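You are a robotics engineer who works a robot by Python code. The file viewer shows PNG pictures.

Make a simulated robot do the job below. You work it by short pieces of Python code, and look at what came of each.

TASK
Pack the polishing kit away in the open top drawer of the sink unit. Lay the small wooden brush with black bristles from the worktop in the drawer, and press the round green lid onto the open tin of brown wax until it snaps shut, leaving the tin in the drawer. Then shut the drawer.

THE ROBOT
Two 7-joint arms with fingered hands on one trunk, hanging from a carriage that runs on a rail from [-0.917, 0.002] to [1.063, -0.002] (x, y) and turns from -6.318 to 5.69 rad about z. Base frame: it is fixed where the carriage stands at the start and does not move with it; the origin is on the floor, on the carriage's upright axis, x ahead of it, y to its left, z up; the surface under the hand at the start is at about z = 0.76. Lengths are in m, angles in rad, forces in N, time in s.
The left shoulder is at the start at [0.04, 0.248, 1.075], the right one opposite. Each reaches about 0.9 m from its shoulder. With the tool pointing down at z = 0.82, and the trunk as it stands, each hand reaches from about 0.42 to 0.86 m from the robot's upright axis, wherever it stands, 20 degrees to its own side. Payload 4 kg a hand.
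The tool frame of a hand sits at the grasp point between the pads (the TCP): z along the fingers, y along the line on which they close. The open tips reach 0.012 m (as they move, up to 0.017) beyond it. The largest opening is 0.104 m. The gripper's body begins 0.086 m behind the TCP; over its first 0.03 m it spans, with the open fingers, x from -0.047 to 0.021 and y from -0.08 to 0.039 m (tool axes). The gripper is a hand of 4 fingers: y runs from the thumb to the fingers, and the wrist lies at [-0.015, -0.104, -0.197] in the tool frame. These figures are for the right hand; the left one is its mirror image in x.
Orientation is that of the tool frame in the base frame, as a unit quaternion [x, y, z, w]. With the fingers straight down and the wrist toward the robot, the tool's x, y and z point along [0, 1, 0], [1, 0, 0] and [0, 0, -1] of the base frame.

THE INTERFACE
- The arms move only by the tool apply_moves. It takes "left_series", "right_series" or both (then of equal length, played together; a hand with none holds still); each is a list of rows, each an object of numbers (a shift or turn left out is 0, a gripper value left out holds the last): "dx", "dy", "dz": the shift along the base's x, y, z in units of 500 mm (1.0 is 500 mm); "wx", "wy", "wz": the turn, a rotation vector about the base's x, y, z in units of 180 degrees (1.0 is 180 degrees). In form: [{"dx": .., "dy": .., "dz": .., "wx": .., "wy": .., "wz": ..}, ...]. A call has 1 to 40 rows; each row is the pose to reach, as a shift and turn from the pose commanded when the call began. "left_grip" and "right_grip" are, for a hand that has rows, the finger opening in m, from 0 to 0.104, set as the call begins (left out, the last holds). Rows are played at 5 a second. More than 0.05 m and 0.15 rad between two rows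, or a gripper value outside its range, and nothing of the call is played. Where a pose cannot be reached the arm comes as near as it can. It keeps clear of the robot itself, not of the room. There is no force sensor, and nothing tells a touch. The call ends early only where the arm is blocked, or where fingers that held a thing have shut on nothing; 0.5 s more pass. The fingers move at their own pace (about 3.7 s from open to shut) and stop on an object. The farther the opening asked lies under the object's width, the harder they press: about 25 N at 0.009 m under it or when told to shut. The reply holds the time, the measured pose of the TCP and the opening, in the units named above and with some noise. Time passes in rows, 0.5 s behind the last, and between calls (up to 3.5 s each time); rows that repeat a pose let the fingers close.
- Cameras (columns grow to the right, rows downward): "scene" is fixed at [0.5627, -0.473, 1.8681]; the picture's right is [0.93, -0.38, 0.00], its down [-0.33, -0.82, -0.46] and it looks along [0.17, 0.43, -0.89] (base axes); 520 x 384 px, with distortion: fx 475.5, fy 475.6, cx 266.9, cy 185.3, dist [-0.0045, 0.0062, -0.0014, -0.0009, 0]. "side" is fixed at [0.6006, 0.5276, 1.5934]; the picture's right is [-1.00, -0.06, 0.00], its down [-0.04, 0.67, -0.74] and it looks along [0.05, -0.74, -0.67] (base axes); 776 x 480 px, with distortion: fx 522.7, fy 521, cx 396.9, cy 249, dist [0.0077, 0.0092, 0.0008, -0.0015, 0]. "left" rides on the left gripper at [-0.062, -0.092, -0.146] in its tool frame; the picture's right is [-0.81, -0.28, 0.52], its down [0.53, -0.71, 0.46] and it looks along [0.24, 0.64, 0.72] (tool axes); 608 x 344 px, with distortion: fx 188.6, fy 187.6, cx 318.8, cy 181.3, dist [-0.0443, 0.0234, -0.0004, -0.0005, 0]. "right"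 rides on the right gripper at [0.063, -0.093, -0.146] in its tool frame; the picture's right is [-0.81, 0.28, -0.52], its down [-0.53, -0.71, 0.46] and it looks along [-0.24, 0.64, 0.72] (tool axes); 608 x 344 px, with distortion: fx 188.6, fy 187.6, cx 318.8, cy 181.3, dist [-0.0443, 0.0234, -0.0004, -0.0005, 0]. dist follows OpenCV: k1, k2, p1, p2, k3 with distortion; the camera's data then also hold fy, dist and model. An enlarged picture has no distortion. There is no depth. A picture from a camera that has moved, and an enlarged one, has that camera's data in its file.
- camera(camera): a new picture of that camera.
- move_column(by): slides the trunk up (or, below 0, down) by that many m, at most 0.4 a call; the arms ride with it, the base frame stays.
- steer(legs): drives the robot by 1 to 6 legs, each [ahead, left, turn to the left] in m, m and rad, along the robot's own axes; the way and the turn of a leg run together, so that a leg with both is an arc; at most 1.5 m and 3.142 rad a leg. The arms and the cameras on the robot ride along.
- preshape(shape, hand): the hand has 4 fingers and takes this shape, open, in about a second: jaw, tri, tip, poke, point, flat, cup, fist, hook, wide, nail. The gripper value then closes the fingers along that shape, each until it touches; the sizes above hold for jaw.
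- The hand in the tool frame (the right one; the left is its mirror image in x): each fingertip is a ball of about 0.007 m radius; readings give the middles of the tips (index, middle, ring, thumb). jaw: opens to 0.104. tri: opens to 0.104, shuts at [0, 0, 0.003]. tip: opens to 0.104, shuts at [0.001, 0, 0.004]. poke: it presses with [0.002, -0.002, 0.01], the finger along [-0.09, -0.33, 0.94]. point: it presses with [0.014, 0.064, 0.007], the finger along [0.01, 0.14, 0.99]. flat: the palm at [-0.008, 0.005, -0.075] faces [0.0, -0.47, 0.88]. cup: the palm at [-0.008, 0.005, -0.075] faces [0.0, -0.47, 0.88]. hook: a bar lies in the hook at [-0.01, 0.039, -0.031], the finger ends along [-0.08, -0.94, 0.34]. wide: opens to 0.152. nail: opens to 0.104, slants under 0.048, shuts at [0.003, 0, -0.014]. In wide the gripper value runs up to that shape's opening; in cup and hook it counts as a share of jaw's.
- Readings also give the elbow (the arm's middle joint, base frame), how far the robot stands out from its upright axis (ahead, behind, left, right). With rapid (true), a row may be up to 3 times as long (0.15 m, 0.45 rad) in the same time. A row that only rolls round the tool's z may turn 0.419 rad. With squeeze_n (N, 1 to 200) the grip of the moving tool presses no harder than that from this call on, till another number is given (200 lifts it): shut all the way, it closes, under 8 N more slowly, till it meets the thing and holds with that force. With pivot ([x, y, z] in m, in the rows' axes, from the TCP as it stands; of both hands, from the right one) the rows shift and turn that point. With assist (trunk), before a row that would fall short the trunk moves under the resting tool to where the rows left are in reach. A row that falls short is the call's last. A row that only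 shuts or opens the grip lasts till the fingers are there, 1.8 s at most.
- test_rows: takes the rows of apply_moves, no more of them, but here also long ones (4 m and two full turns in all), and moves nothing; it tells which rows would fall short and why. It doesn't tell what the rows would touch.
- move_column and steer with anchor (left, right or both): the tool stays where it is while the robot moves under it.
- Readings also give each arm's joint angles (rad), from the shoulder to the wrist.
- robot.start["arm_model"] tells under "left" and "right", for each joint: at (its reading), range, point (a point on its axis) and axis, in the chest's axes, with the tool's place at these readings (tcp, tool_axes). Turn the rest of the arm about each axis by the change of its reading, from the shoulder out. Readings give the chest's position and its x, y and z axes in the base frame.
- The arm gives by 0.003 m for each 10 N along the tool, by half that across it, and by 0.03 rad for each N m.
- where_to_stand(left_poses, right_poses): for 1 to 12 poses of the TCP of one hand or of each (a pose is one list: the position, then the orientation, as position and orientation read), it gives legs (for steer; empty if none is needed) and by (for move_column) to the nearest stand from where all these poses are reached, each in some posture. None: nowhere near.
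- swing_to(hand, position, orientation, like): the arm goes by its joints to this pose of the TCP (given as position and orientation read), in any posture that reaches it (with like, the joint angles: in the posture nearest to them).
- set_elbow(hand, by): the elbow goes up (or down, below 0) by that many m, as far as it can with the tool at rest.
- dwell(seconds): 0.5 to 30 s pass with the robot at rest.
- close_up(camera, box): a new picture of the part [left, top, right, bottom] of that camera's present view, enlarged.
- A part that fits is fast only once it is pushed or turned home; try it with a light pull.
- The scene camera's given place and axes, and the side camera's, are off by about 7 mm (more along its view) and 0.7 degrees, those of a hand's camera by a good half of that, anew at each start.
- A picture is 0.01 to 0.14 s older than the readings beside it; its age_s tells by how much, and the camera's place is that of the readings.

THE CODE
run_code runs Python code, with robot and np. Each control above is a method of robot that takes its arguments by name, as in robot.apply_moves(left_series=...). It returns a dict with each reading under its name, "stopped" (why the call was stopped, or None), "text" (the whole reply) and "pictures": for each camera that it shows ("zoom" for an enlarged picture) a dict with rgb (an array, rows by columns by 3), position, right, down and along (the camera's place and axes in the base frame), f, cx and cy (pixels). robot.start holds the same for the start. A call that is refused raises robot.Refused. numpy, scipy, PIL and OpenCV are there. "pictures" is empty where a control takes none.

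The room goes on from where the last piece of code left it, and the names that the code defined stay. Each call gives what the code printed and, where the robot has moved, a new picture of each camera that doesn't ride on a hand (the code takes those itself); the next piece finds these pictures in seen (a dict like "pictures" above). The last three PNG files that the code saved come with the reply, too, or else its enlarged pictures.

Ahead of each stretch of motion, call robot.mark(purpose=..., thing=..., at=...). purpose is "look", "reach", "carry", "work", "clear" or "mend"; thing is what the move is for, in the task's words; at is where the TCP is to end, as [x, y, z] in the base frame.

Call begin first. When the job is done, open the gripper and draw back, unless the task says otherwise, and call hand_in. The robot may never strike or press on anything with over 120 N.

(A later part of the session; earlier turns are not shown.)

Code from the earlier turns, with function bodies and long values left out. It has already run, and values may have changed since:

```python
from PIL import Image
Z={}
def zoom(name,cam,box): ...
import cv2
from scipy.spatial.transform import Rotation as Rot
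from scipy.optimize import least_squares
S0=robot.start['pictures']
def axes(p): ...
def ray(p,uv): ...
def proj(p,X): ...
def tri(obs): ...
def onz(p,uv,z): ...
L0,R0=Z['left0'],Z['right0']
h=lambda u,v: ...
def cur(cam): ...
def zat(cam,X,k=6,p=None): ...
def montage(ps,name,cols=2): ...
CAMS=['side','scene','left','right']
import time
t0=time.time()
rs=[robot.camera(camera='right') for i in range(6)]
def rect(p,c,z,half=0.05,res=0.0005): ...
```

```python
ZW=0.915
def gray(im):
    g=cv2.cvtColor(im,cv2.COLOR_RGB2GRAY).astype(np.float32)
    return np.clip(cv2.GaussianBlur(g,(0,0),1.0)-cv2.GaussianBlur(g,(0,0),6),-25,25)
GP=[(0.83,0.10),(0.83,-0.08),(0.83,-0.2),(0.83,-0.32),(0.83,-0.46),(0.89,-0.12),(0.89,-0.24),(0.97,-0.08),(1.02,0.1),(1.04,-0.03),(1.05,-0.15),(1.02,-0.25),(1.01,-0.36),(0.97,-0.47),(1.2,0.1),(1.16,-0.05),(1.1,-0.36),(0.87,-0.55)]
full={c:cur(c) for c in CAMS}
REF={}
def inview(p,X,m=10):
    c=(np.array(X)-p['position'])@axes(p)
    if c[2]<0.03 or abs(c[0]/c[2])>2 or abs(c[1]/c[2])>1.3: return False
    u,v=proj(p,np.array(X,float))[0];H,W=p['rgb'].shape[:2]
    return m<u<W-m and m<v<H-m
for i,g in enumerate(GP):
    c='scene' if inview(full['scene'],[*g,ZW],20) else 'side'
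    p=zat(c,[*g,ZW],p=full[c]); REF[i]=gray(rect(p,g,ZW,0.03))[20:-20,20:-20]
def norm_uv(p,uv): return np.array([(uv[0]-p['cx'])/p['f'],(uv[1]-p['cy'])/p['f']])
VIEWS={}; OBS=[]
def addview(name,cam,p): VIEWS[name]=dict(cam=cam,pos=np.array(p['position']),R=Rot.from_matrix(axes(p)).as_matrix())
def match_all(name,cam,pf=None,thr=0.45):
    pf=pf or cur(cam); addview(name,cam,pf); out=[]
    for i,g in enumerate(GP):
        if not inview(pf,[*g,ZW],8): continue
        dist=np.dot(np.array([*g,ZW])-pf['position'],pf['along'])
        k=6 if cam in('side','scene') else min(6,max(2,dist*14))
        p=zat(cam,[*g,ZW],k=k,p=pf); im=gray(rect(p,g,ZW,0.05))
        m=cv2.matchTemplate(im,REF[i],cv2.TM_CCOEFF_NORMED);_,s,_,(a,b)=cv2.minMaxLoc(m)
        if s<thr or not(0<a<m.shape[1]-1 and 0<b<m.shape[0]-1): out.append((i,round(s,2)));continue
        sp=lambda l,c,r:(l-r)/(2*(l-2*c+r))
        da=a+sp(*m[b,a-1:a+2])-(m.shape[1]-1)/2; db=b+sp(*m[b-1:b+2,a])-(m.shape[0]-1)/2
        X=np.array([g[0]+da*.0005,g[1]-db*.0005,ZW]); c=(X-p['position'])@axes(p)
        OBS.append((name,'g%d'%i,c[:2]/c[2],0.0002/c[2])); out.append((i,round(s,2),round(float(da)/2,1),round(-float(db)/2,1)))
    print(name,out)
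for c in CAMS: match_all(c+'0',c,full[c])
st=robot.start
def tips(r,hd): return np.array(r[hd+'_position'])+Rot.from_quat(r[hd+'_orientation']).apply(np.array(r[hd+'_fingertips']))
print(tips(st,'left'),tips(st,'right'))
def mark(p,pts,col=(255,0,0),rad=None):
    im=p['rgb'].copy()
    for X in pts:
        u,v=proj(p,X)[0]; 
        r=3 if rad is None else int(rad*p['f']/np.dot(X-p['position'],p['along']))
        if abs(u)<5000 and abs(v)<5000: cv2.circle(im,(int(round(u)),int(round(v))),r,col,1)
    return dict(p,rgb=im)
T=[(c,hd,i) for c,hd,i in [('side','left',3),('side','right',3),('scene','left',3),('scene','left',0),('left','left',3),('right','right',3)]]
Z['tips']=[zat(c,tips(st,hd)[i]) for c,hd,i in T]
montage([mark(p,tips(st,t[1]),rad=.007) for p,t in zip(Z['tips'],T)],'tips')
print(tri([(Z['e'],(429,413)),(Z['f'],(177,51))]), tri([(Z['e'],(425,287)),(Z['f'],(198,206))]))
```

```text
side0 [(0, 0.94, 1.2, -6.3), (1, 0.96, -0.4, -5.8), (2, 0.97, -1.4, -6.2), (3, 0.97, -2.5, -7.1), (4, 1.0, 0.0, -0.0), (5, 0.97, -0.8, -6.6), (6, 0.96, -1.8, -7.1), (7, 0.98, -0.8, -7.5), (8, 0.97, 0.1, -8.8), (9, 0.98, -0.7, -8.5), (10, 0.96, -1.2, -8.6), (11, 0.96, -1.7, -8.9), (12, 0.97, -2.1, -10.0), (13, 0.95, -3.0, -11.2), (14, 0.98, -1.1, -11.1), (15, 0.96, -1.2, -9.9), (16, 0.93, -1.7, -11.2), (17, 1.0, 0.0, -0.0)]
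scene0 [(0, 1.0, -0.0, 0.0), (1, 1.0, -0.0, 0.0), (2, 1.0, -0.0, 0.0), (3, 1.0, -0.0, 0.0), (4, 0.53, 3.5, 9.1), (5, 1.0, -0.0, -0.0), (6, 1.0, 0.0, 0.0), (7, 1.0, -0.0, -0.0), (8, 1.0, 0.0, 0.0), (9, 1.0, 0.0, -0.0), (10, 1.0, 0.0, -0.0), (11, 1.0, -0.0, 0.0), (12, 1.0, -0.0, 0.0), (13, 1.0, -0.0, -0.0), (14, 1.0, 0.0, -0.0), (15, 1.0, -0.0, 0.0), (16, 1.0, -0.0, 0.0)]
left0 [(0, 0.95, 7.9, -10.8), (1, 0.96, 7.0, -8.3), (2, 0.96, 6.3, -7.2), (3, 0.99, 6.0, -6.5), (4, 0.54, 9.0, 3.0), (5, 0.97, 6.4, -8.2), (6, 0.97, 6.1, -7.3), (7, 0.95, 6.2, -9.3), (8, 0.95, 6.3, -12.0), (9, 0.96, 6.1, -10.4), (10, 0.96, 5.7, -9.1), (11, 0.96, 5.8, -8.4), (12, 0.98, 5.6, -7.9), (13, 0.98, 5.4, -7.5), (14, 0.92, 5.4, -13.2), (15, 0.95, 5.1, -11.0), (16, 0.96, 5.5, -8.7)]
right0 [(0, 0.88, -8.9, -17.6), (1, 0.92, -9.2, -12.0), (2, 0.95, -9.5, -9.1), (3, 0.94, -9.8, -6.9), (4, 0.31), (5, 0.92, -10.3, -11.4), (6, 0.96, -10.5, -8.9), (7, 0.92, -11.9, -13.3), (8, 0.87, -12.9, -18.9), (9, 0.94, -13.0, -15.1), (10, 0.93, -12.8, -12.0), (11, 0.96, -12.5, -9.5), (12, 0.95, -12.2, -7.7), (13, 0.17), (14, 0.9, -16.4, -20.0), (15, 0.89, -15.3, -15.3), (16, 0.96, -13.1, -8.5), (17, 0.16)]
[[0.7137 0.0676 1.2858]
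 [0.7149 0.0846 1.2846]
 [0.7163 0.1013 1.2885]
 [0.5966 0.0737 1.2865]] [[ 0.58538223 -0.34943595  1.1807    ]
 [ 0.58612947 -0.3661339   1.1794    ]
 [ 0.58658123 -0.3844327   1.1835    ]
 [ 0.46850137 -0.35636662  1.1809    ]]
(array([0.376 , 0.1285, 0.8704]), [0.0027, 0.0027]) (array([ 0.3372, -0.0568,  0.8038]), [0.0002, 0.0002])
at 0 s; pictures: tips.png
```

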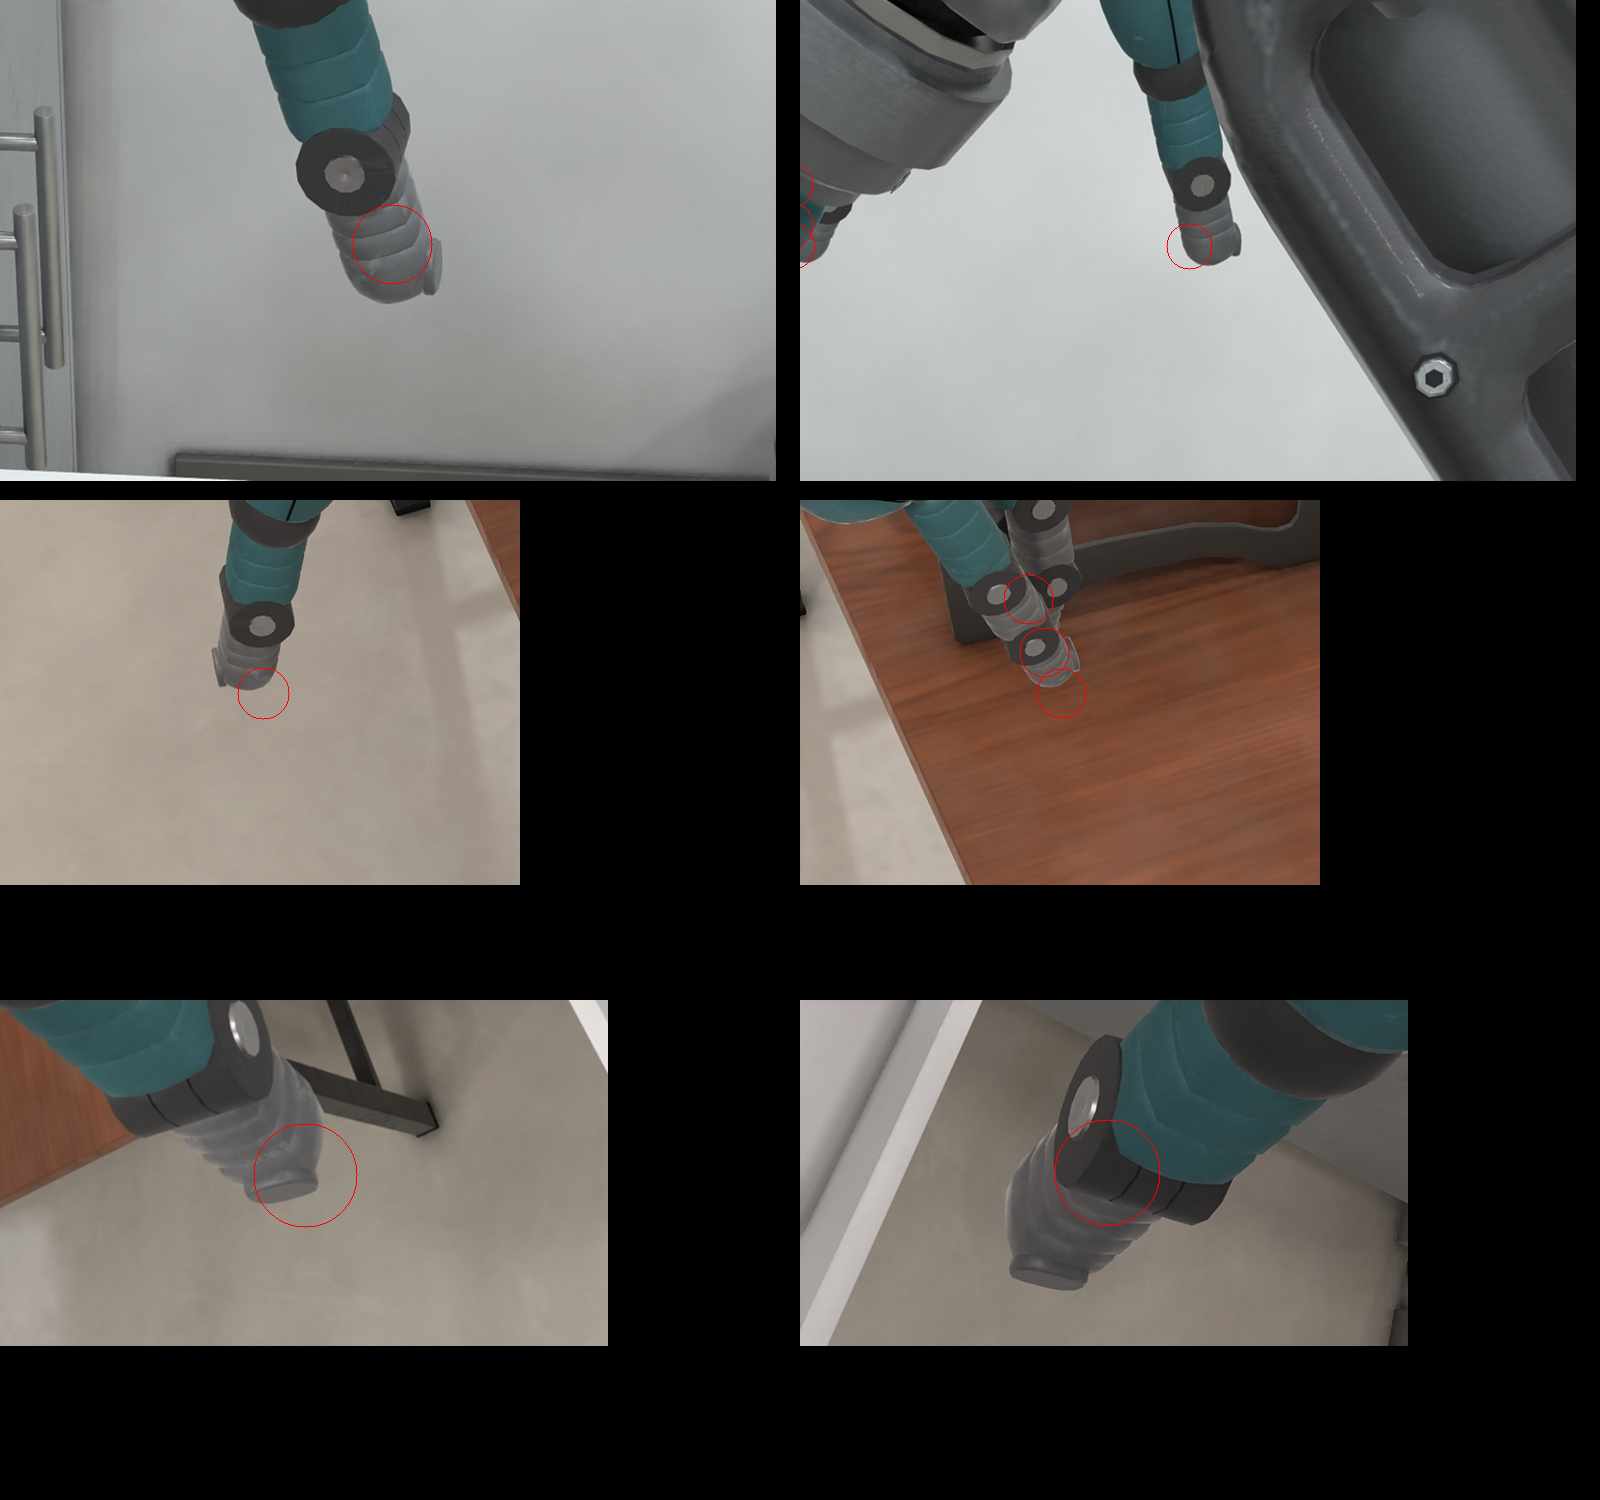

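```python
from scipy.ndimage import map_coordinates, gaussian_filter1d
KN=[] # known points: view, X, n, sigma
for (c,hd,i),p,uv in zip(T,Z['tips'],[(390,261),(408,241),(249,163),(250,161),(270,137),(262,215)]):
    X=tips(st,hd)[i]; KN.append((c+'0',X,norm_uv(p,uv),0.0015/np.dot(X-p['position'],p['along'])))
OBS=[o for o in OBS if o[1] not in('g4','g17')]
def ring(c,r,z,th): return np.stack([c[0]+r*np.cos(th),c[1]+r*np.sin(th),z+0*th],-1)
def fit_rim(p,c,z,r=0.036,win=0.012):
    g=cv2.cvtColor(p['rgb'],cv2.COLOR_RGB2GRAY).astype(float); c=np.array(c[:2],float)
    for it,w in enumerate([win,win/2,0.002,0.001]):
        pts=[]
        for th in np.linspace(0,2*np.pi,120,endpoint=False):
            rr=np.arange(r-w,r+w,0.0001);P=np.stack([c[0]+rr*np.cos(th),c[1]+rr*np.sin(th),z+0*rr],-1)
            uv=proj(p,P);s=map_coordinates(g,[uv[:,1],uv[:,0]],order=1,mode='nearest');d=gaussian_filter1d(s,1.5,order=1)
            j=np.argmax(d)
            if d[j]>4: pts.append(P[j,:2])
        pts=np.array(pts)
        f=least_squares(lambda q:np.linalg.norm(pts-q[:2],axis=1)-q[2],[*c,r],loss='cauchy',f_scale=max(0.0002,w/10))
        c,r=f.x[:2],f.x[2]
    return np.array([*c,z]),r,(abs(f.fun)<0.0004).sum()
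def lid_contour(p):
    a=cv2.GaussianBlur(p['rgb'],(0,0),0.8).astype(int)
    m=((a[...,1]-a[...,0]>5)&(a[...,0]<100)).astype(np.uint8)
    m=cv2.morphologyEx(m,cv2.MORPH_OPEN,np.ones((5,5),np.uint8))
    cs,_=cv2.findContours(m,cv2.RETR_EXTERNAL,cv2.CHAIN_APPROX_NONE)
    return max(cs,key=cv2.contourArea)[:,0].astype(float)
TH=np.linspace(0,2*np.pi,120,endpoint=False)
def sil(p,c,r,z,hh):
    uv=proj(p,np.vstack([ring(c,r,z,TH),ring(c,r,z-hh,TH)])).astype(np.float32)
    return cv2.convexHull(uv)
def refine_edges(p,hull,w=4):
    g=p['rgb'][...,0].astype(float);H=hull[:,0].astype(float);out=[];cen=H.mean(0)
    for i in range(len(H)):
        t=H[(i+1)%len(H)]-H[i-1];n=np.array([t[1],-t[0]]);n/=np.linalg.norm(n)
        if n@(H[i]-cen)<0:n=-n
        s=np.arange(-w,w+.01,.2);P=H[i]+s[:,None]*n
        d=gaussian_filter1d(map_coordinates(g,[P[:,1],P[:,0]],order=1,mode='nearest'),3,order=1);out.append(P[np.argmax(d)])
    return np.array(out)
def fit_lid(p,c,z,r=0.039,hh=0.013,fixh=False):
    pts=lid_contour(p)[::4];q=np.array([c[0],c[1],r,hh])*1000
    for it in range(3):
        def res(q):
            hull=sil(p,q[:2]/1000,q[2]/1000,z,q[3]/1000)
            return [cv2.pointPolygonTest(hull,(float(a),float(b)),True) for a,b in pts]+[(q[3]-hh*1000)*(30 if fixh else 0)]
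        f=least_squares(res,q,loss='soft_l1',f_scale=0.5,diff_step=None,x_scale=1,jac=lambda q:np.array([(np.array(res(q+e*.05))-np.array(res(q-e*.05)))/.1 for e in np.eye(4)]).T);q=f.x
        pts=refine_edges(p,sil(p,q[:2]/1000,q[2]/1000,z,q[3]/1000))
    return np.array([q[0]/1000,q[1]/1000,z]),q[2]/1000,q[3]/1000,np.median(abs(f.fun))
RAD=[]
def addpt(view,name,p,X,sig=0.0002,r=None):
    c=(X-p['position'])@axes(p);OBS.append((view,name,c[:2]/c[2],sig/c[2]))
    if r: RAD.append((view,name,r/np.linalg.norm(c)))
for p,uv in zip(Z['tin'],[(397,243),(259,187),(310,155),(304,192)]):
    X,r,n=fit_rim(p,onz(p,uv,.785),.785);print(p['cam'],X,r,n);addpt(p['cam']+'0','tin',p,X,r=r)
for p in Z['lid']:
    X,r,hh,e=fit_lid(p,[.959,-.168],.928);print(p['cam'],X,r,hh,e);addpt(p['cam']+'0','lid',p,X,0.0003,r=r)
for v,p,uv,n in [('side0','e',(429,413),'front'),('scene0','f',(177,51),'front'),('side0','e',(425,286),'h1'),('scene0','f',(198,206),'h1')]:
    OBS.append((v,n,norm_uv(Z[p],uv),0.002))
SOL={}
def solve():
    pn=sorted({o[1] for o in OBS}); vn=[v for v in VIEWS if VIEWS[v]['cam'] in('left','right')]
    def init(n):
        A=np.zeros((3,3));b=np.zeros(3)
        for v,m,uv,s in OBS:
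            if m==n:
                d=VIEWS[v]['R']@np.array([*uv,1]);d/=np.linalg.norm(d);M=np.eye(3)-np.outer(d,d);A+=M;b+=M@VIEWS[v]['pos']
        return np.linalg.solve(A,b)
    x0=np.concatenate([np.zeros(24+6*len(vn)),[ZW],*[init(n) for n in pn]])
    def unpack(x):
        C={c:x[6*i:6*i+6] for i,c in enumerate(CAMS)};V={v:x[24+6*i:30+6*i] for i,v in enumerate(vn)};k=24+6*len(vn)
        P={n:x[k+1+3*i:k+4+3*i] for i,n in enumerate(pn)};PO={}
        for v,w in VIEWS.items():
            d=C[w['cam']]+V.get(v,0);PO[v]=(w['pos']+w['R']@d[:3],w['R']@Rot.from_rotvec(d[3:]).as_matrix())
        return C,V,x[k],P,PO
    def res(x):
        C,V,zw,P,PO=unpack(x);r=[]
        for v,n,uv,s in OBS:
            c=(P[n]-PO[v][0])@PO[v][1];r.extend((c[:2]/c[2]-uv)/s)
        for v,X,uv,s in KN:
            c=(X-PO[v][0])@PO[v][1];r.extend((c[:2]/c[2]-uv)/s)
        for c in CAMS:
            k=1 if c in('side','scene') else .6;r.extend(C[c]/(k*np.array([.005,.005,.008,.009,.009,.009])))
        for v in vn: r.extend(V[v]/np.array([.0006]*3+[.0015]*3))
        for n in pn:
            if n[0]=='g': r.append((P[n][2]-zw)/0.00005)
        return np.array(r)
    f=least_squares(res,x0,loss='soft_l1',f_scale=2,x_scale=0.001)
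    C,V,zw,P,PO=unpack(f.x);SOL.update(C=C,V=V,zw=zw,P=P,PO=PO)
    sd=np.sqrt(np.diag(np.linalg.inv(f.jac.T@f.jac)));_,_,szw,SP,_=unpack(sd)
    print('rms',np.sqrt((f.fun[:2*len(OBS)]**2).mean()),'KN',f.fun[2*len(OBS):2*len(OBS)+2*len(KN)].round(1),'zw',round(zw,4),round(szw,4))
    for c in CAMS: print(c,(C[c][:3]*1000).round(1),np.degrees(C[c][3:]).round(2))
    for n in pn:
        if n[0]!='g': print(n,P[n].round(4),SP[n].round(4))
    print([(v,n,round(float(k*np.linalg.norm(P[n]-PO[v][0])),5)) for v,n,k in RAD])
def cal(p,cam=None,view=None):
    cam=cam or p['cam'];d=SOL['C'][cam]+SOL['V'].get(view,0);R=Rot.from_matrix(axes(p)).as_matrix();R2=R@Rot.from_rotvec(d[3:]).as_matrix()
    return dict(p,position=p['position']+R@d[:3],right=R2[:,0],down=R2[:,1],along=R2[:,2],cam=cam)
solve()
```

```text
side [ 0.53814597 -0.19776267  0.785     ] 0.0363861799344608 120
scene [ 0.53911185 -0.19355053  0.785     ] 0.03631178384875511 91
left [ 0.54781483 -0.20005879  0.785     ] 0.03605749741076865 120
right [ 0.53577906 -0.20191031  0.785     ] 0.03576367026235859 120
side [ 0.95920411 -0.16857638  0.928     ] 0.0388030274424955 0.011835936037753266 0.19262582275698106
scene [ 0.9603807  -0.16308224  0.928     ] 0.038982778828104046 0.001271370996195128 0.15299716482492562
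left [ 0.96576618 -0.17027899  0.928     ] 0.038646664046330534 0.011286334118833898 0.13468658739655986
right [ 0.94725058 -0.17400192  0.928     ] 0.03803146586466971 0.011291464092300026 0.17493123918164719
rms 0.24590113581086828 KN [ 0.4 -0.1  0.  -0.3 -0.8  0.2 -0.7  0.4  0.4 -0.6  0.4 -0.9] zw 0.9117 0.0021
side [ 4.2 -8.2  7.9] [-0.47 -0.38 -0.25]
scene [-3.7 -0.1  4.8] [-0.47  0.48  0.17]
left [ 3.8  3.4 -3.7] [-0.14 -0.08  0.03]
right [ 5.6 -3.   1.6] [ 0.09 -0.26  0.04]
front [0.3785 0.1204 0.8661] [0.0018 0.0019 0.0035]
h1 [ 0.34   -0.0642  0.8007] [0.0019 0.0019 0.0039]
lid [ 0.9616 -0.1718  0.9232] [0.0019 0.0012 0.0021]
tin [ 0.5411 -0.2015  0.7817] [0.0008 0.001  0.0026]
[('side0', 'tin', 0.0363), ('scene0', 'tin', 0.03619), ('left0', 'tin', 0.03616), ('right0', 'tin', 0.03621), ('side0', 'lid', 0.03881), ('scene0', 'lid', 0.03893), ('left0', 'lid', 0.03887), ('right0', 'lid', 0.03879)]
at 0 s; pictures: none, as the robot has not moved
```

```python
B=[cal(p,view=p['cam']+'0') for p in Z['brush']]
b1=tri([(B[0],(328,314)),(B[1],(223,39)),(B[2],(183,210)),(B[3],(242,127))])
b2=tri([(B[0],(452,150)),(B[1],(314,331)),(B[2],(437,97)),(B[3],(371,253))])
print(b1,b2)
ims=[rect(p,[.93,-.345],0.9455,.08) for p in B]
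for im in ims:
    for k in range(0,320,20): im[k,::4]=(255,0,0); im[::4,k]=(255,0,0)
Image.fromarray(np.vstack([np.hstack(ims[:2]),np.hstack(ims[2:])])).resize((1280,1280)).save('r.png')
E=cal(Z['e'],'side');G=cal(Z['g'],'side');F=cal(Z['f'],'scene');SD=cal(S0['side'],'side');SC=cal(S0['scene'],'scene');RR=cal(R0,'right','right0')
print('front top corners',[onz(E,uv,.866) for uv in [(429,413),(411,412),(363,22),(351,22)]])
print('floor',[onz(E,uv,.762) for uv in [(333,98),(48,83),(366,383)]],onz(F,(230,100),.762))
print('wall top inner',tri([(E,(384,385)),(F,(215,79))]),tri([(E,(340,57)),(RR,h(462,676))]))
print('handle',onz(E,(401,154),.8007),onz(E,(425,286),.8007))
print('worktop edge',[onz(SD,uv,.9117) for uv in [(287,419),(338,215)]],[onz(SC,uv,.9117) for uv in [(259,124),(376,380)]])
print('front bottom',[onz(G,(679,436),z) for z in (.70,.72,.74)])
TC=cal(Z['tin'][0],'side')
for hh in(.018,.02,.022):print(hh,sil(TC,SOL['P']['tin'],.0373,SOL['P']['tin'][2],hh)[:,0].max(0),sil(TC,SOL['P']['tin'],.0373,SOL['P']['tin'][2],hh)[:,0].min(0))
Q0=Rot.from_matrix(np.array([[0,1,0],[1,0,0],[0,0,-1.]]).T)
def ori(yaw=0,pitch=0): return Rot.from_euler('z',yaw,degrees=True)*Rot.from_euler('y',-pitch,degrees=True)*Q0
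def pose(X,R): return [*map(float,X),*map(float,R.as_quat())]
P=[pose([.932,-.345,.945],ori(-11)),pose([.932,-.345,1.02],ori(-11)),pose([.66,-.32,.795],ori(-11)),pose([.9616,-.172,.925],ori(0)),pose([.9616,-.172,1.0],ori(0)),pose([.541,-.2,.785],ori(0)),pose([.541,-.2,.9],ori(0))]
print(robot.where_to_stand(right_poses=P)['text'])
```

```text
(array([ 0.9431, -0.2995,  0.9441]), [0.0014, 0.0006, 0.0019, 0.0011]) (array([ 0.9221, -0.396 ,  0.9428]), [0.0014, 0.0005, 0.0009, 0.0019])
front top corners [array([0.3786, 0.1204, 0.866 ]), array([0.3944, 0.1206, 0.866 ]), array([ 0.376 , -0.4509,  0.866 ]), array([ 0.3925, -0.4498,  0.866 ])]
floor [array([ 0.4059, -0.4075,  0.762 ]), array([ 0.8152, -0.4104,  0.762 ]), array([0.4076, 0.0349, 0.762 ])] [0.4097 0.08   0.762 ]
wall top inner (array([0.4086, 0.0791, 0.8369]), [0.0008, 0.0008]) (array([ 0.4061, -0.4087,  0.8366]), [0.0007, 0.0007])
handle [ 0.3376 -0.2649  0.8007] [ 0.3393 -0.0644  0.8007]
worktop edge [array([0.7819, 0.1429, 0.9117]), array([ 0.782 , -0.3221,  0.9117])] [array([0.7978, 0.1391, 0.9117]), array([ 0.7842, -0.4758,  0.9117])]
front bottom [array([0.3702, 0.1073, 0.7   ]), array([0.3753, 0.1164, 0.72  ]), array([0.3804, 0.1256, 0.74  ])]
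0.018 [506.4516 360.6684] [285.72156 161.3873 ]
0.02 [506.4516 364.4381] [285.4713 161.3873]
0.022 [506.4516  368.19824] [285.22165 161.3873 ]
legs: [[0.3769, -0.0007, 0.0]]
by: 0.3
at 0 s; pictures: scene, side, r.png
```

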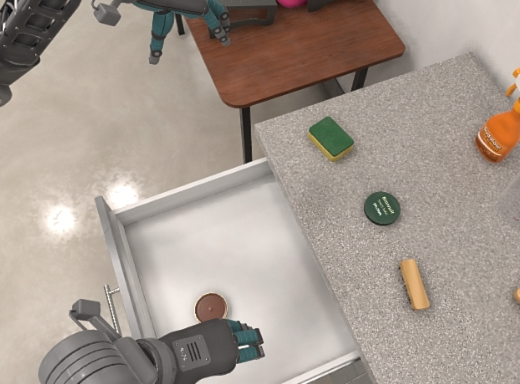

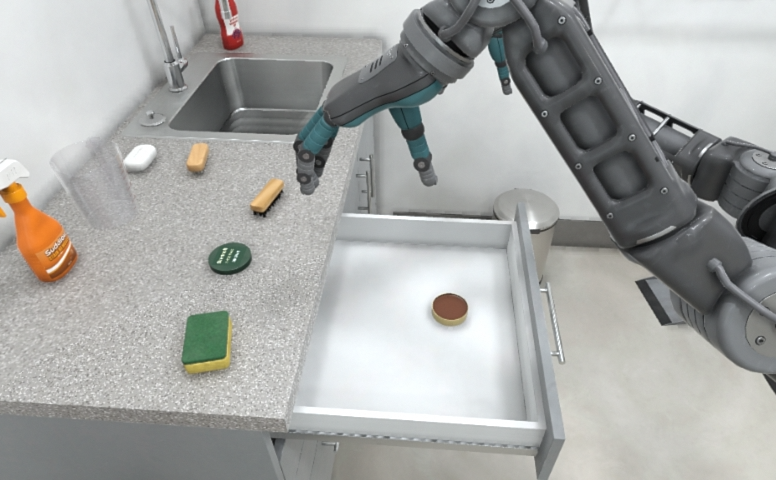

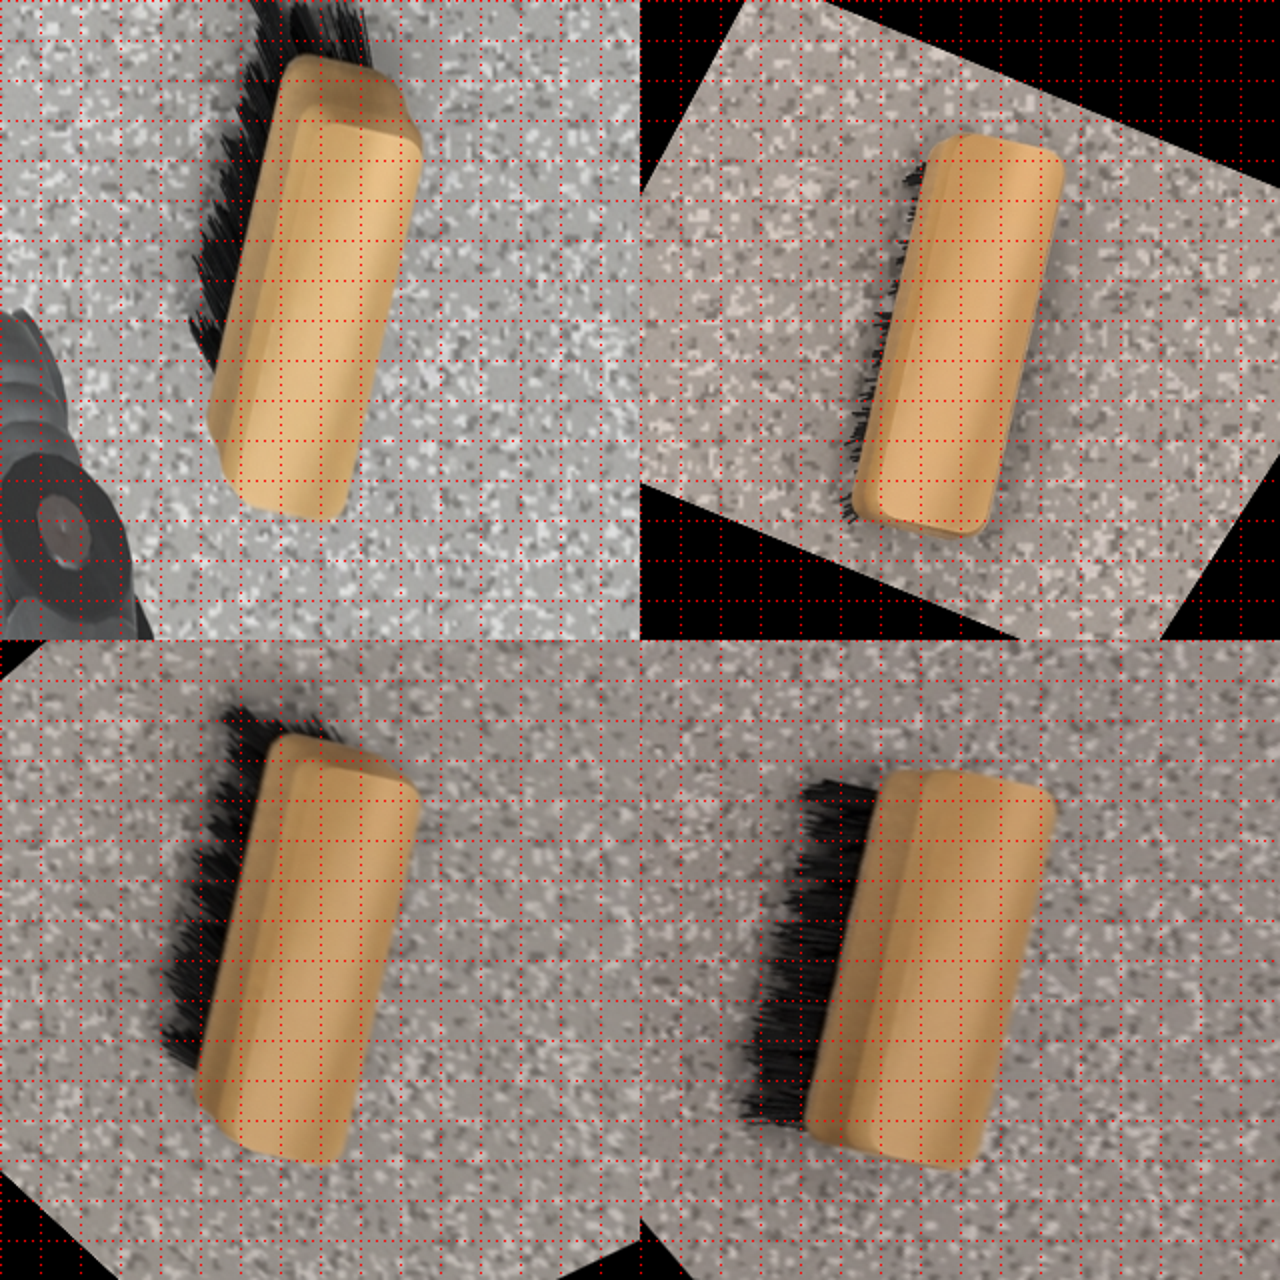

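```python
AM=robot.start['arm_model']
def fk(hd,q,allp=False):
    m=AM[hd];R=np.eye(3);t=np.zeros(3);ps=[]
    for i in range(7):
        a=np.array(m['axis'][i]);a/=np.linalg.norm(a);p=np.array(m['point'][i]);ps.append(R@p+t)
        Ri=cv2.Rodrigues(a*(q[i]-m['at'][i]))[0];t=t+R@(p-Ri@p);R=R@Ri
    X=R@np.array(m['tcp'])+t;RT=R@np.array(m['tool_axes']).T
    return (X,RT,ps) if allp else (X,RT)
def ik(hd,X,R,chest,q0,head=0):
    lo,hi=np.array(AM[hd]['range']).T;H=Rot.from_euler('z',-head)
    Xc=H.apply(np.array(X)-chest);Rm=(H*R).as_matrix()
    def res(q):
        x,r=fk(hd,q);return np.concatenate([(x-Xc)*100,cv2.Rodrigues(r@Rm.T)[0][:,0]*30,0.02*(q-q0),0.1*((2*q-lo-hi)/(hi-lo))**5])
    f=least_squares(res,np.clip(q0,lo+.021,hi-.021),bounds=(lo+.02,hi-.02),max_nfev=60)
    return f.x,np.linalg.norm(f.fun[:6])/100
q0=np.array(st['right_joint angles'])
for bx,bz in [(.12,0),(.15,0),(.15,.1),(.18,.1),(.2,.2)]:
    ch=np.array([bx,0,1.074+bz]);q=q0;print(bx,bz)
    for pp in [P[1],P[0],P[2],P[4],P[3],P[6],P[5]]:
        q,e=ik('right',pp[:3],Rot.from_quat(pp[3:]),ch,q);print('  ',pp[:3],round(e,4),q.round(2),(fk('right',q,True)[2][3]+ch).round(2))
```

```text
0.12 0
   [0.932, -0.345, 1.02] 0.0075 [ 1.7   0.18 -0.56  0.18  0.49 -1.2   0.11] [ 0.48 -0.29  1.14]
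   [0.932, -0.345, 0.945] 0.0 [ 1.52  0.24 -0.6   0.35  0.53 -1.17  0.16] [ 0.48 -0.31  1.08]
   [0.66, -0.32, 0.795] 0.0 [ 0.69  1.13 -0.79  2.03  0.72 -1.3   0.98] [ 0.28 -0.53  0.96]
   [0.9616, -0.172, 1.0] 0.0261 [ 1.7  -0.   -1.11  0.18  1.02 -1.09  0.19] [ 0.48 -0.22  1.13]
   [0.9616, -0.172, 0.925] 0.0189 [ 1.59 -0.   -1.12  0.18  1.01 -1.    0.2 ] [ 0.48 -0.22  1.09]
   [0.541, -0.2, 0.9] 0.3212 [ 1.7  -0.09 -2.15  0.05  2.1  -1.66  0.1 ] [ 0.48 -0.19  1.1 ]
   [0.541, -0.2, 0.785] 0.3189 [ 1.42 -0.09 -2.18  0.05  2.09 -1.39  0.12] [ 0.47 -0.19  1.01]
0.15 0
   [0.932, -0.345, 1.02] 0.0 [ 1.52  0.36 -0.66  0.67  0.6  -1.4   0.25] [ 0.5  -0.35  1.08]
   [0.932, -0.345, 0.945] 0.0 [ 1.34  0.41 -0.64  0.8   0.59 -1.34  0.3 ] [ 0.49 -0.36  1.03]
   [0.66, -0.32, 0.795] 0.0 [ 0.41  1.09 -0.5   2.14  0.66 -1.38  0.94] [ 0.28 -0.53  0.94]
   [0.9616, -0.172, 1.0] 0.002 [ 1.7  -0.01 -1.03  0.19  0.95 -1.16  0.18] [ 0.51 -0.22  1.13]
   [0.9616, -0.172, 0.925] 0.0 [ 1.53  0.13 -1.1   0.47  0.94 -1.12  0.33] [ 0.52 -0.26  1.08]
   [0.541, -0.2, 0.9] 0.0204 [ 2.35  1.1  -2.26  2.49  1.18 -1.2   1.43] [ 0.32 -0.53  1.18]
   [0.541, -0.2, 0.785] 0.0085 [ 1.79  1.15 -2.15  2.49  0.65 -1.21  1.58] [ 0.35 -0.53  1.09]
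0.15 0.1
   [0.932, -0.345, 1.02] 0.0 [ 1.32  0.45 -0.73  0.82  0.66 -1.29  0.34] [ 0.49 -0.37  1.12]
   [0.932, -0.345, 0.945] 0.0 [ 1.23  0.47 -0.83  0.83  0.71 -1.16  0.4 ] [ 0.48 -0.38  1.09]
   [0.66, -0.32, 0.795] 0.0 [ 0.6   1.17 -0.99  2.02  0.53 -1.09  1.16] [ 0.29 -0.54  1.06]
   [0.9616, -0.172, 1.0] 0.0 [ 1.51  0.15 -1.18  0.5   0.99 -1.08  0.35] [ 0.52 -0.27  1.17]
   [0.9616, -0.172, 0.925] 0.0 [ 1.4   0.13 -1.16  0.46  0.94 -0.97  0.36] [ 0.51 -0.26  1.13]
   [0.541, -0.2, 0.9] 0.0127 [ 1.31  1.21 -1.6   2.49  0.68 -1.34  1.4 ] [ 0.33 -0.54  1.14]
   [0.541, -0.2, 0.785] 0.0 [ 0.91  1.16 -1.57  2.36  0.28 -1.22  1.47] [ 0.32 -0.53  1.08]
0.18 0.1
   [0.932, -0.345, 1.02] 0.0 [ 1.25  0.56 -0.77  1.06  0.71 -1.36  0.44] [ 0.5  -0.4   1.11]
   [0.932, -0.345, 0.945] 0.0 [ 1.18  0.6  -0.89  1.06  0.76 -1.21  0.51] [ 0.49 -0.41  1.08]
   [0.66, -0.32, 0.795] 0.0 [ 0.41  1.21 -0.83  2.11  0.48 -1.11  1.17] [ 0.29 -0.54  1.06]
   [0.9616, -0.172, 1.0] 0.0 [ 1.37  0.29 -1.01  0.86  0.8  -1.23  0.47] [ 0.54 -0.31  1.13]
   [0.9616, -0.172, 0.925] 0.0 [ 1.28  0.29 -1.05  0.84  0.77 -1.11  0.5 ] [ 0.53 -0.31  1.1 ]
   [0.541, -0.2, 0.9] 0.0376 [ 2.07  1.03 -2.39  2.49  0.77 -1.13  1.67] [ 0.39 -0.52  1.24]
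   [0.541, -0.2, 0.785] 0.0 [ 1.04  1.19 -1.77  2.44  0.22 -1.24  1.57] [ 0.35 -0.54  1.09]
0.2 0.2
   [0.932, -0.345, 1.02] 0.0 [ 0.92  0.47 -0.44  1.18  0.45 -1.32  0.37] [ 0.49 -0.38  1.12]
   [0.932, -0.345, 0.945] 0.0 [ 0.81  0.4  -0.37  1.1   0.36 -1.19  0.33] [ 0.48 -0.37  1.09]
   [0.66, -0.32, 0.795] 0.0 [ 0.01  0.96 -0.56  1.96  0.23 -1.01  1.05] [ 0.27 -0.5   1.07]
   [0.9616, -0.172, 1.0] 0.0 [ 1.04  0.22 -0.64  0.98  0.43 -1.22  0.4 ] [ 0.53 -0.3   1.13]
   [0.9616, -0.172, 0.925] 0.0 [ 1.    0.22 -0.76  0.87  0.47 -1.05  0.45] [ 0.52 -0.3   1.12]
   [0.541, -0.2, 0.9] 0.008 [ 1.29  1.18 -2.03  2.49  0.24 -1.25  1.67] [ 0.38 -0.54  1.22]
   [0.541, -0.2, 0.785] 0.0 [ 0.77  1.08 -1.77  2.23 -0.05 -1.15  1.68] [ 0.36 -0.52  1.14]
at 0 s; pictures: none, as the robot has not moved
```

```python
from scipy.interpolate import PchipInterpolator, BSpline
LAST={}
def show(r,hd='right'):
    LAST.clear();LAST.update(r)
    print('t',r['t'],'stopped',r['stopped'],'pos',r[hd+'_position'],'rot',np.degrees((Rot.from_quat(r[hd+'_orientation'])*Q0.inv()).as_rotvec()).round(2),'gap',r[hd+'_finger_gap'])
    print('  tips',r[hd+'_fingertips'],'q',r[hd+'_joint angles'],'elbow',r[hd+'_elbow'],'chest',r['chest position'])
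    return r
CMD={}
def sync(r,hd='right',rot=True):
    CMD['p']=np.array(r[hd+'_position'])
    if rot: CMD['R']=Rot.from_quat(r[hd+'_orientation'])
def plan(ctrl,R=None,step=0.04,rstep=0.12,n=None,rfrac=1.0):
    C=np.vstack([CMD['p'],*ctrl]);k=min(2,len(C)-1)
    kn=np.r_[[0]*k,np.linspace(0,1,len(C)-k+1),[1]*k];P=BSpline(kn,C,k)(np.linspace(0,1,600))
    s=np.r_[0,np.cumsum(np.linalg.norm(np.diff(P,axis=0),axis=1))]+np.linspace(0,1e-9,600)
    w=np.zeros(3) if R is None else (R*CMD['R'].inv()).as_rotvec()
    n=n or max(1,int(np.ceil(1.35*max(s[-1]/step,np.linalg.norm(w)/rstep/rfrac))))
    t=np.linspace(0,1,401);v=np.minimum(1,np.minimum(t,1-t)/.25+.05);u=np.r_[0,np.cumsum((v[1:]+v[:-1])/2)];u/=u[-1]
    U=np.interp(np.arange(1,n+1)/n,t,u);rows=[]
    for a in U:
        d=(np.array([np.interp(a*s[-1],s,P[:,i]) for i in range(3)])-CMD['p'])/.5;ww=w*min(1,a/rfrac)/np.pi
        rows.append(dict(zip(['dx','dy','dz','wx','wy','wz'],map(float,[*d,*ww]))))
    return rows
def play(rows,**kw):
    r=robot.apply_moves(right_series=rows,**kw);l=rows[-1]
    CMD['p']=CMD['p']+.5*np.array([l.get(k,0) for k in('dx','dy','dz')]);CMD['R']=Rot.from_rotvec(np.pi*np.array([l.get(k,0) for k in('wx','wy','wz')]))*CMD['R']
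    show(r);print('  cmd',CMD['p'].round(4),'diff mm',((np.array(r['right_position'])-CMD['p'])*1000).round(1))
    if r['stopped']: print(r['text'])
    return r
BR=np.array([.932,-.3475]);RB=ori(-12.3)
GB=np.array([*BR,0.9425])+RB.apply([0.003,0,0])
robot.mark(purpose='reach',thing='small wooden brush with black bristles',at=GB.tolist())
show(robot.move_column(by=0.1))
r=show(robot.steer(legs=[[0.18,0,0]]));print(r['robot x, y, heading'])
sync(r)
rows=plan([GB+[-.08,0,.17],GB+[0,0,.06]],RB,step=.045)
print(len(rows),robot.test_rows(right_series=rows)['text'])
```

```text
t 1.8 stopped None pos [0.5252, -0.3572, 1.282] rot [0.   0.   0.16] gap 0.1034
  tips [[0.0062, 0.058, 0.0026], [-0.0105, 0.0587, 0.0039], [-0.0288, 0.0591, -0.0002], [-0.0004, -0.0589, 0.0024]] q [1.501, 0.873, -0.536, 1.655, 1.127, -2.011, 0.447] elbow [0.262, -0.4858, 1.1862] chest [-0.0, 0.0008, 1.176]
t 3.7 stopped None pos [0.705, -0.3566, 1.282] rot [0.   0.   0.16] gap 0.1034
  tips [[0.0062, 0.058, 0.0026], [-0.0105, 0.0587, 0.0039], [-0.0288, 0.0591, -0.0002], [-0.0004, -0.0589, 0.0024]] q [1.501, 0.871, -0.536, 1.651, 1.127, -2.011, 0.445] elbow [0.443, -0.4897, 1.1871] chest [0.1793, 0.0012, 1.1758]
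[0.1789, 0.0028, 0.003]
11 every row is in reach
right fingertips at the last pose, as now bent (base frame): [[0.991, -0.351, 1.0], [0.989, -0.368, 0.999], [0.985, -0.384, 1.003], [0.876, -0.332, 1.001]]
at 4 s; pictures: scene, side
```

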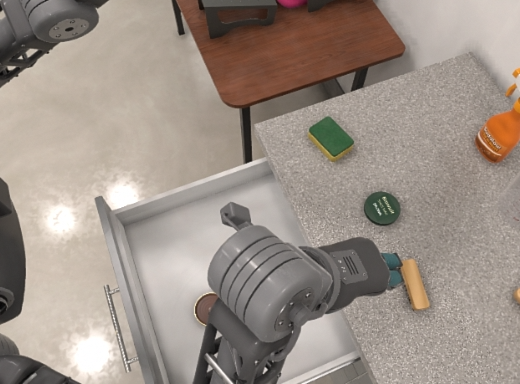

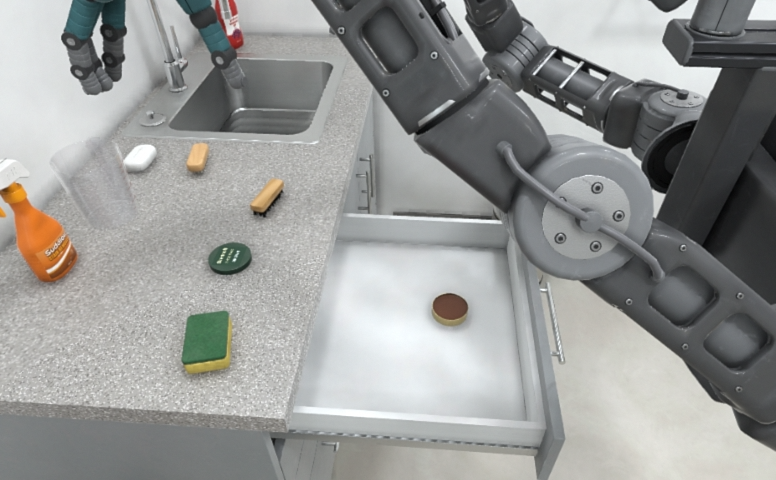

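```python
def calview(name,cam,tin=True,lid=True):
    pf=cur(cam);match_all(name,cam,pf,thr=0.6)
    OBS[:]=[o for o in OBS if o[1] not in('g4','g17')];ims=[]
    for n,on in(('tin',tin),('lid',lid)):
        X=SOL['P'][n]
        if not on or not inview(cal(pf,cam),X,15): continue
        d=np.dot(X-pf['position'],pf['along']);p=zat(cam,X,k=min(6,max(1.5,d*12)),p=cal(pf,cam))
        X0=onz(p,proj(cal(p),X)[0],X[2])
        try:
            if n=='tin':
                X1,r,k=fit_rim(p,X0,X[2],win=.005);ok=k>70
            else:
                X1,r,hh,k=fit_lid(p,X0,X[2],hh=.0115,fixh=True);ok=k<.5 and abs(r-.0388)<.002
            print(n,X1.round(4),r,k,ok)
            if ok: addpt(name,n,p,X1,0.0003,r=r)
        except Exception as e: print(n,e)
        ims.append(p)
    return ims
calview('right1','right');calview('left1','left')
r=play(rows,right_grip=0.065)
ims=calview('right2','right',tin=False)
solve()
a=cal(zat('side',[.932,-.3475,.975],k=5));b=cal(zat('right',[.932,-.3475,.96],k=2),view='right2')
tp=tips(r,'right')
montage([mark(a,tp,rad=.007),mark(mark(b,tp,rad=.007),tp-[0,0,.06],(0,0,255),rad=.007)]+ims,'m')
```

```text
right1 [(0, 0.91, -4.9, -17.0), (1, 0.94, -6.0, -12.3), (2, 0.96, -6.6, -9.9), (3, 0.95, -7.3, -7.9), (4, 0.52), (5, 0.94, -7.0, -11.8), (6, 0.96, -7.5, -9.7), (7, 0.94, -8.3, -13.6), (8, 0.91, -8.6, -18.6), (9, 0.93, -9.2, -15.5), (10, 0.94, -9.8, -13.0), (11, 0.94, -9.1, -10.8), (12, 0.97, -9.4, -8.9), (13, 0.97, -9.4, -7.7), (14, 0.9, -12.0, -20.3), (15, 0.92, -11.3, -16.1), (16, 0.95, -10.3, -9.9), (17, 0.21)]
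tin [ 0.5365 -0.2018  0.7817] 0.03607211526466576 120 True
lid [ 0.955  -0.1734  0.9232] 0.03854169668968367 0.11160855881084376 True
left1 [(0, 0.96, 9.0, -9.6), (1, 0.96, 7.8, -7.3), (2, 0.94, 7.3, -6.2), (3, 0.97, 6.6, -5.2), (5, 0.98, 7.5, -7.4), (6, 0.95, 6.7, -6.2), (7, 0.97, 7.2, -8.4), (8, 0.97, 7.4, -10.9), (9, 0.98, 7.0, -9.5), (10, 0.94, 6.3, -8.2), (11, 0.95, 6.3, -7.3), (12, 0.99, 6.0, -6.5), (13, 0.99, 5.6, -6.0), (14, 0.94, 6.2, -12.4), (15, 0.97, 6.1, -10.1), (16, 0.96, 5.8, -7.4)]
lid [ 0.9692 -0.171   0.9232] 0.038927765661181675 0.18065507268921763 True
t 6.4 stopped None pos [0.9343, -0.3452, 1.0047] rot [ -0.08   0.24 -12.18] gap 0.0664
  tips [[0.0068, 0.0388, 0.0033], [-0.0116, 0.0403, 0.0046], [-0.0271, 0.0394, -0.0012], [-0.0005, -0.0405, 0.0022]] q [1.274, 0.592, -0.881, 1.044, 0.771, -1.304, 0.499] elbow [0.4968, -0.4076, 1.112] chest [0.1788, 0.0003, 1.1765]
  cmd [ 0.9326 -0.3446  1.0025] diff mm [ 1.7 -0.6  2.2]
right2 [(2, 0.44), (6, 0.88, -3.4, -5.9), (10, 0.86, -7.9, -10.6), (11, 0.87, -7.2, -6.8), (12, 0.87, -7.1, -3.6), (13, 0.15), (15, 0.8, -11.6, -15.7), (16, 0.91, -9.5, -4.5), (17, 0.16)]
lid [ 0.9586 -0.169   0.9232] 0.03698554351176477 1.5755447821385677 False
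rms 0.2793308218837757 KN [ 0.4 -0.3  0.1 -0.4 -0.9  0.3 -0.9  0.5  0.5 -0.6  0.2 -1.1] zw 0.9106 0.0011
side [ 4.1 -7.8  6.5] [-0.48 -0.39 -0.26]
scene [-3.4  0.1  3.4] [-0.47  0.49  0.16]
left [ 3.8  3.5 -3.9] [-0.13 -0.08 -0.01]
right [ 5.7 -2.7  2. ] [ 0.16 -0.27  0.02]
front [0.3781 0.1207 0.865 ] [0.0016 0.0018 0.0029]
h1 [ 0.3396 -0.0643  0.7994] [0.0017 0.0019 0.0032]
lid [ 0.9627 -0.172   0.9221] [0.0009 0.001  0.0011]
tin [ 0.5412 -0.2018  0.7804] [0.0007 0.0008 0.0013]
[('side0', 'tin', 0.03639), ('scene0', 'tin', 0.03627), ('left0', 'tin', 0.03624), ('right0', 'tin', 0.03629), ('side0', 'lid', 0.0389), ('scene0', 'lid', 0.03902), ('left0', 'lid', 0.03896), ('right0', 'lid', 0.03888), ('right1', 'tin', 0.03631), ('right1', 'lid', 0.03886), ('left1', 'lid', 0.03892)]
at 6 s; pictures: scene, side, m.png
```

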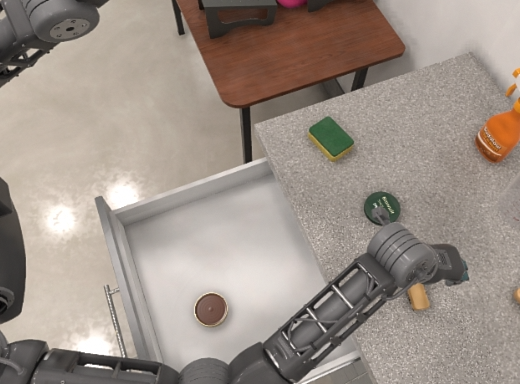

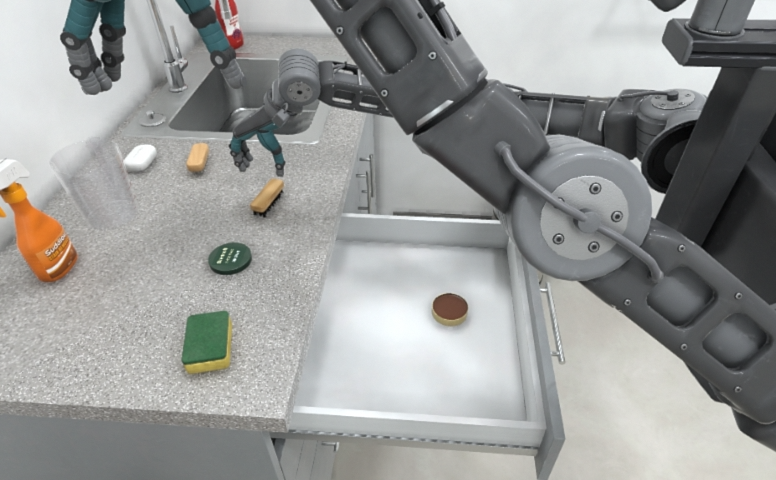

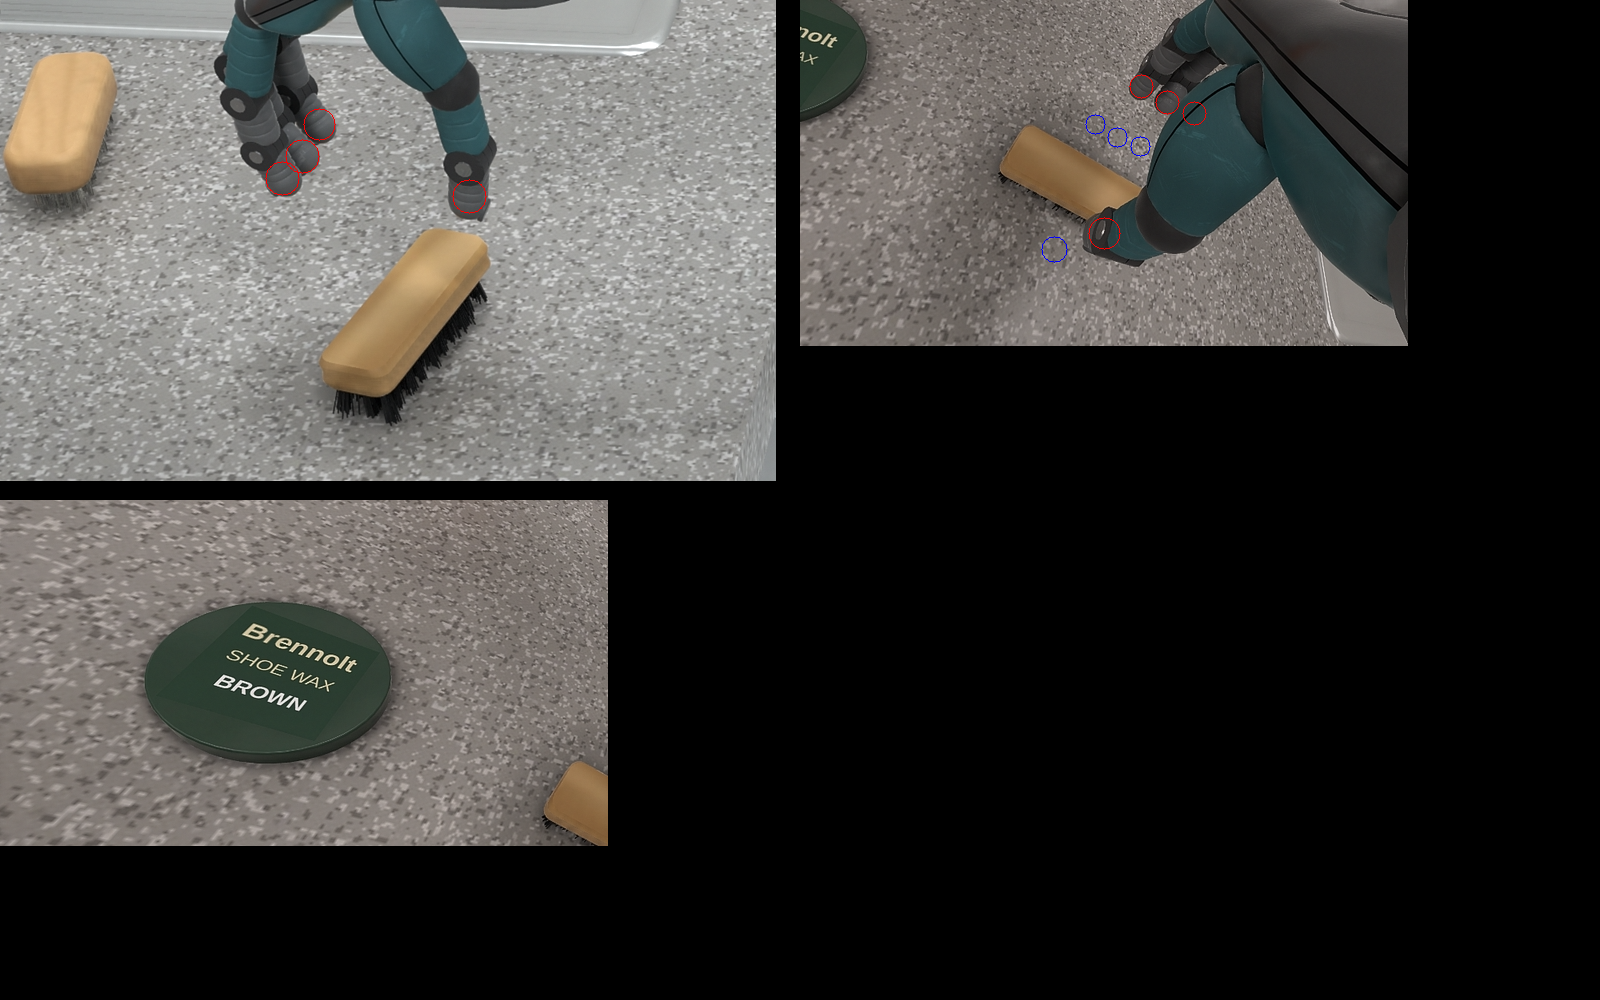

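```python
r=play(plan([[.9322,-.3446,.9350]],step=.025))
r=play([{'dx':0.0}],right_grip=0.022,squeeze_n=15)
a=cal(zat('side',[.932,-.3475,.95],k=6));b=cal(zat('right',[.932,-.3475,.94],k=2))
montage([a,b],'m')
DROP=np.array([.665,-.315,.935-.9106+.7615+.001])
rows=plan([CMD['p']+[0,0,.07],[.76,-.325,1.0],[.665,-.315,.96],DROP+[0,0,.012]],step=.04)
print(len(rows),robot.test_rows(right_series=rows)['text'])
```

```text
t 7.7 stopped None pos [0.9336, -0.3437, 0.9363] rot [ -0.08   0.24 -12.18] gap 0.0664
  tips [[0.0068, 0.0388, 0.0033], [-0.0116, 0.0403, 0.0046], [-0.0271, 0.0394, -0.0012], [-0.0005, -0.0405, 0.0022]] q [1.168, 0.588, -0.887, 1.038, 0.735, -1.196, 0.525] elbow [0.4842, -0.4068, 1.0847] chest [0.1789, 0.0003, 1.1765]
  cmd [ 0.9322 -0.3446  0.935 ] diff mm [1.4 0.9 1.3]
t 9.2 stopped None pos [0.934, -0.3439, 0.9361] rot [ -0.08   0.24 -12.18] gap 0.026
  tips [[0.0055, 0.0193, 0.0041], [-0.0105, 0.0188, 0.0039], [-0.0286, 0.0164, 0.0011], [0.0015, -0.0231, 0.0025]] q [1.166, 0.59, -0.887, 1.042, 0.735, -1.197, 0.527] elbow [0.4869, -0.4098, 1.0852] chest [0.1788, 0.0004, 1.1765]
  cmd [ 0.9322 -0.3446  0.935 ] diff mm [1.8 0.7 1.1]
16 every row is in reach
right fingertips at the last pose, as now bent (base frame): [[0.686, -0.313, 0.796], [0.682, -0.329, 0.796], [0.676, -0.346, 0.799], [0.644, -0.309, 0.797]]
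at 9 s; pictures: scene, side, m.png
```

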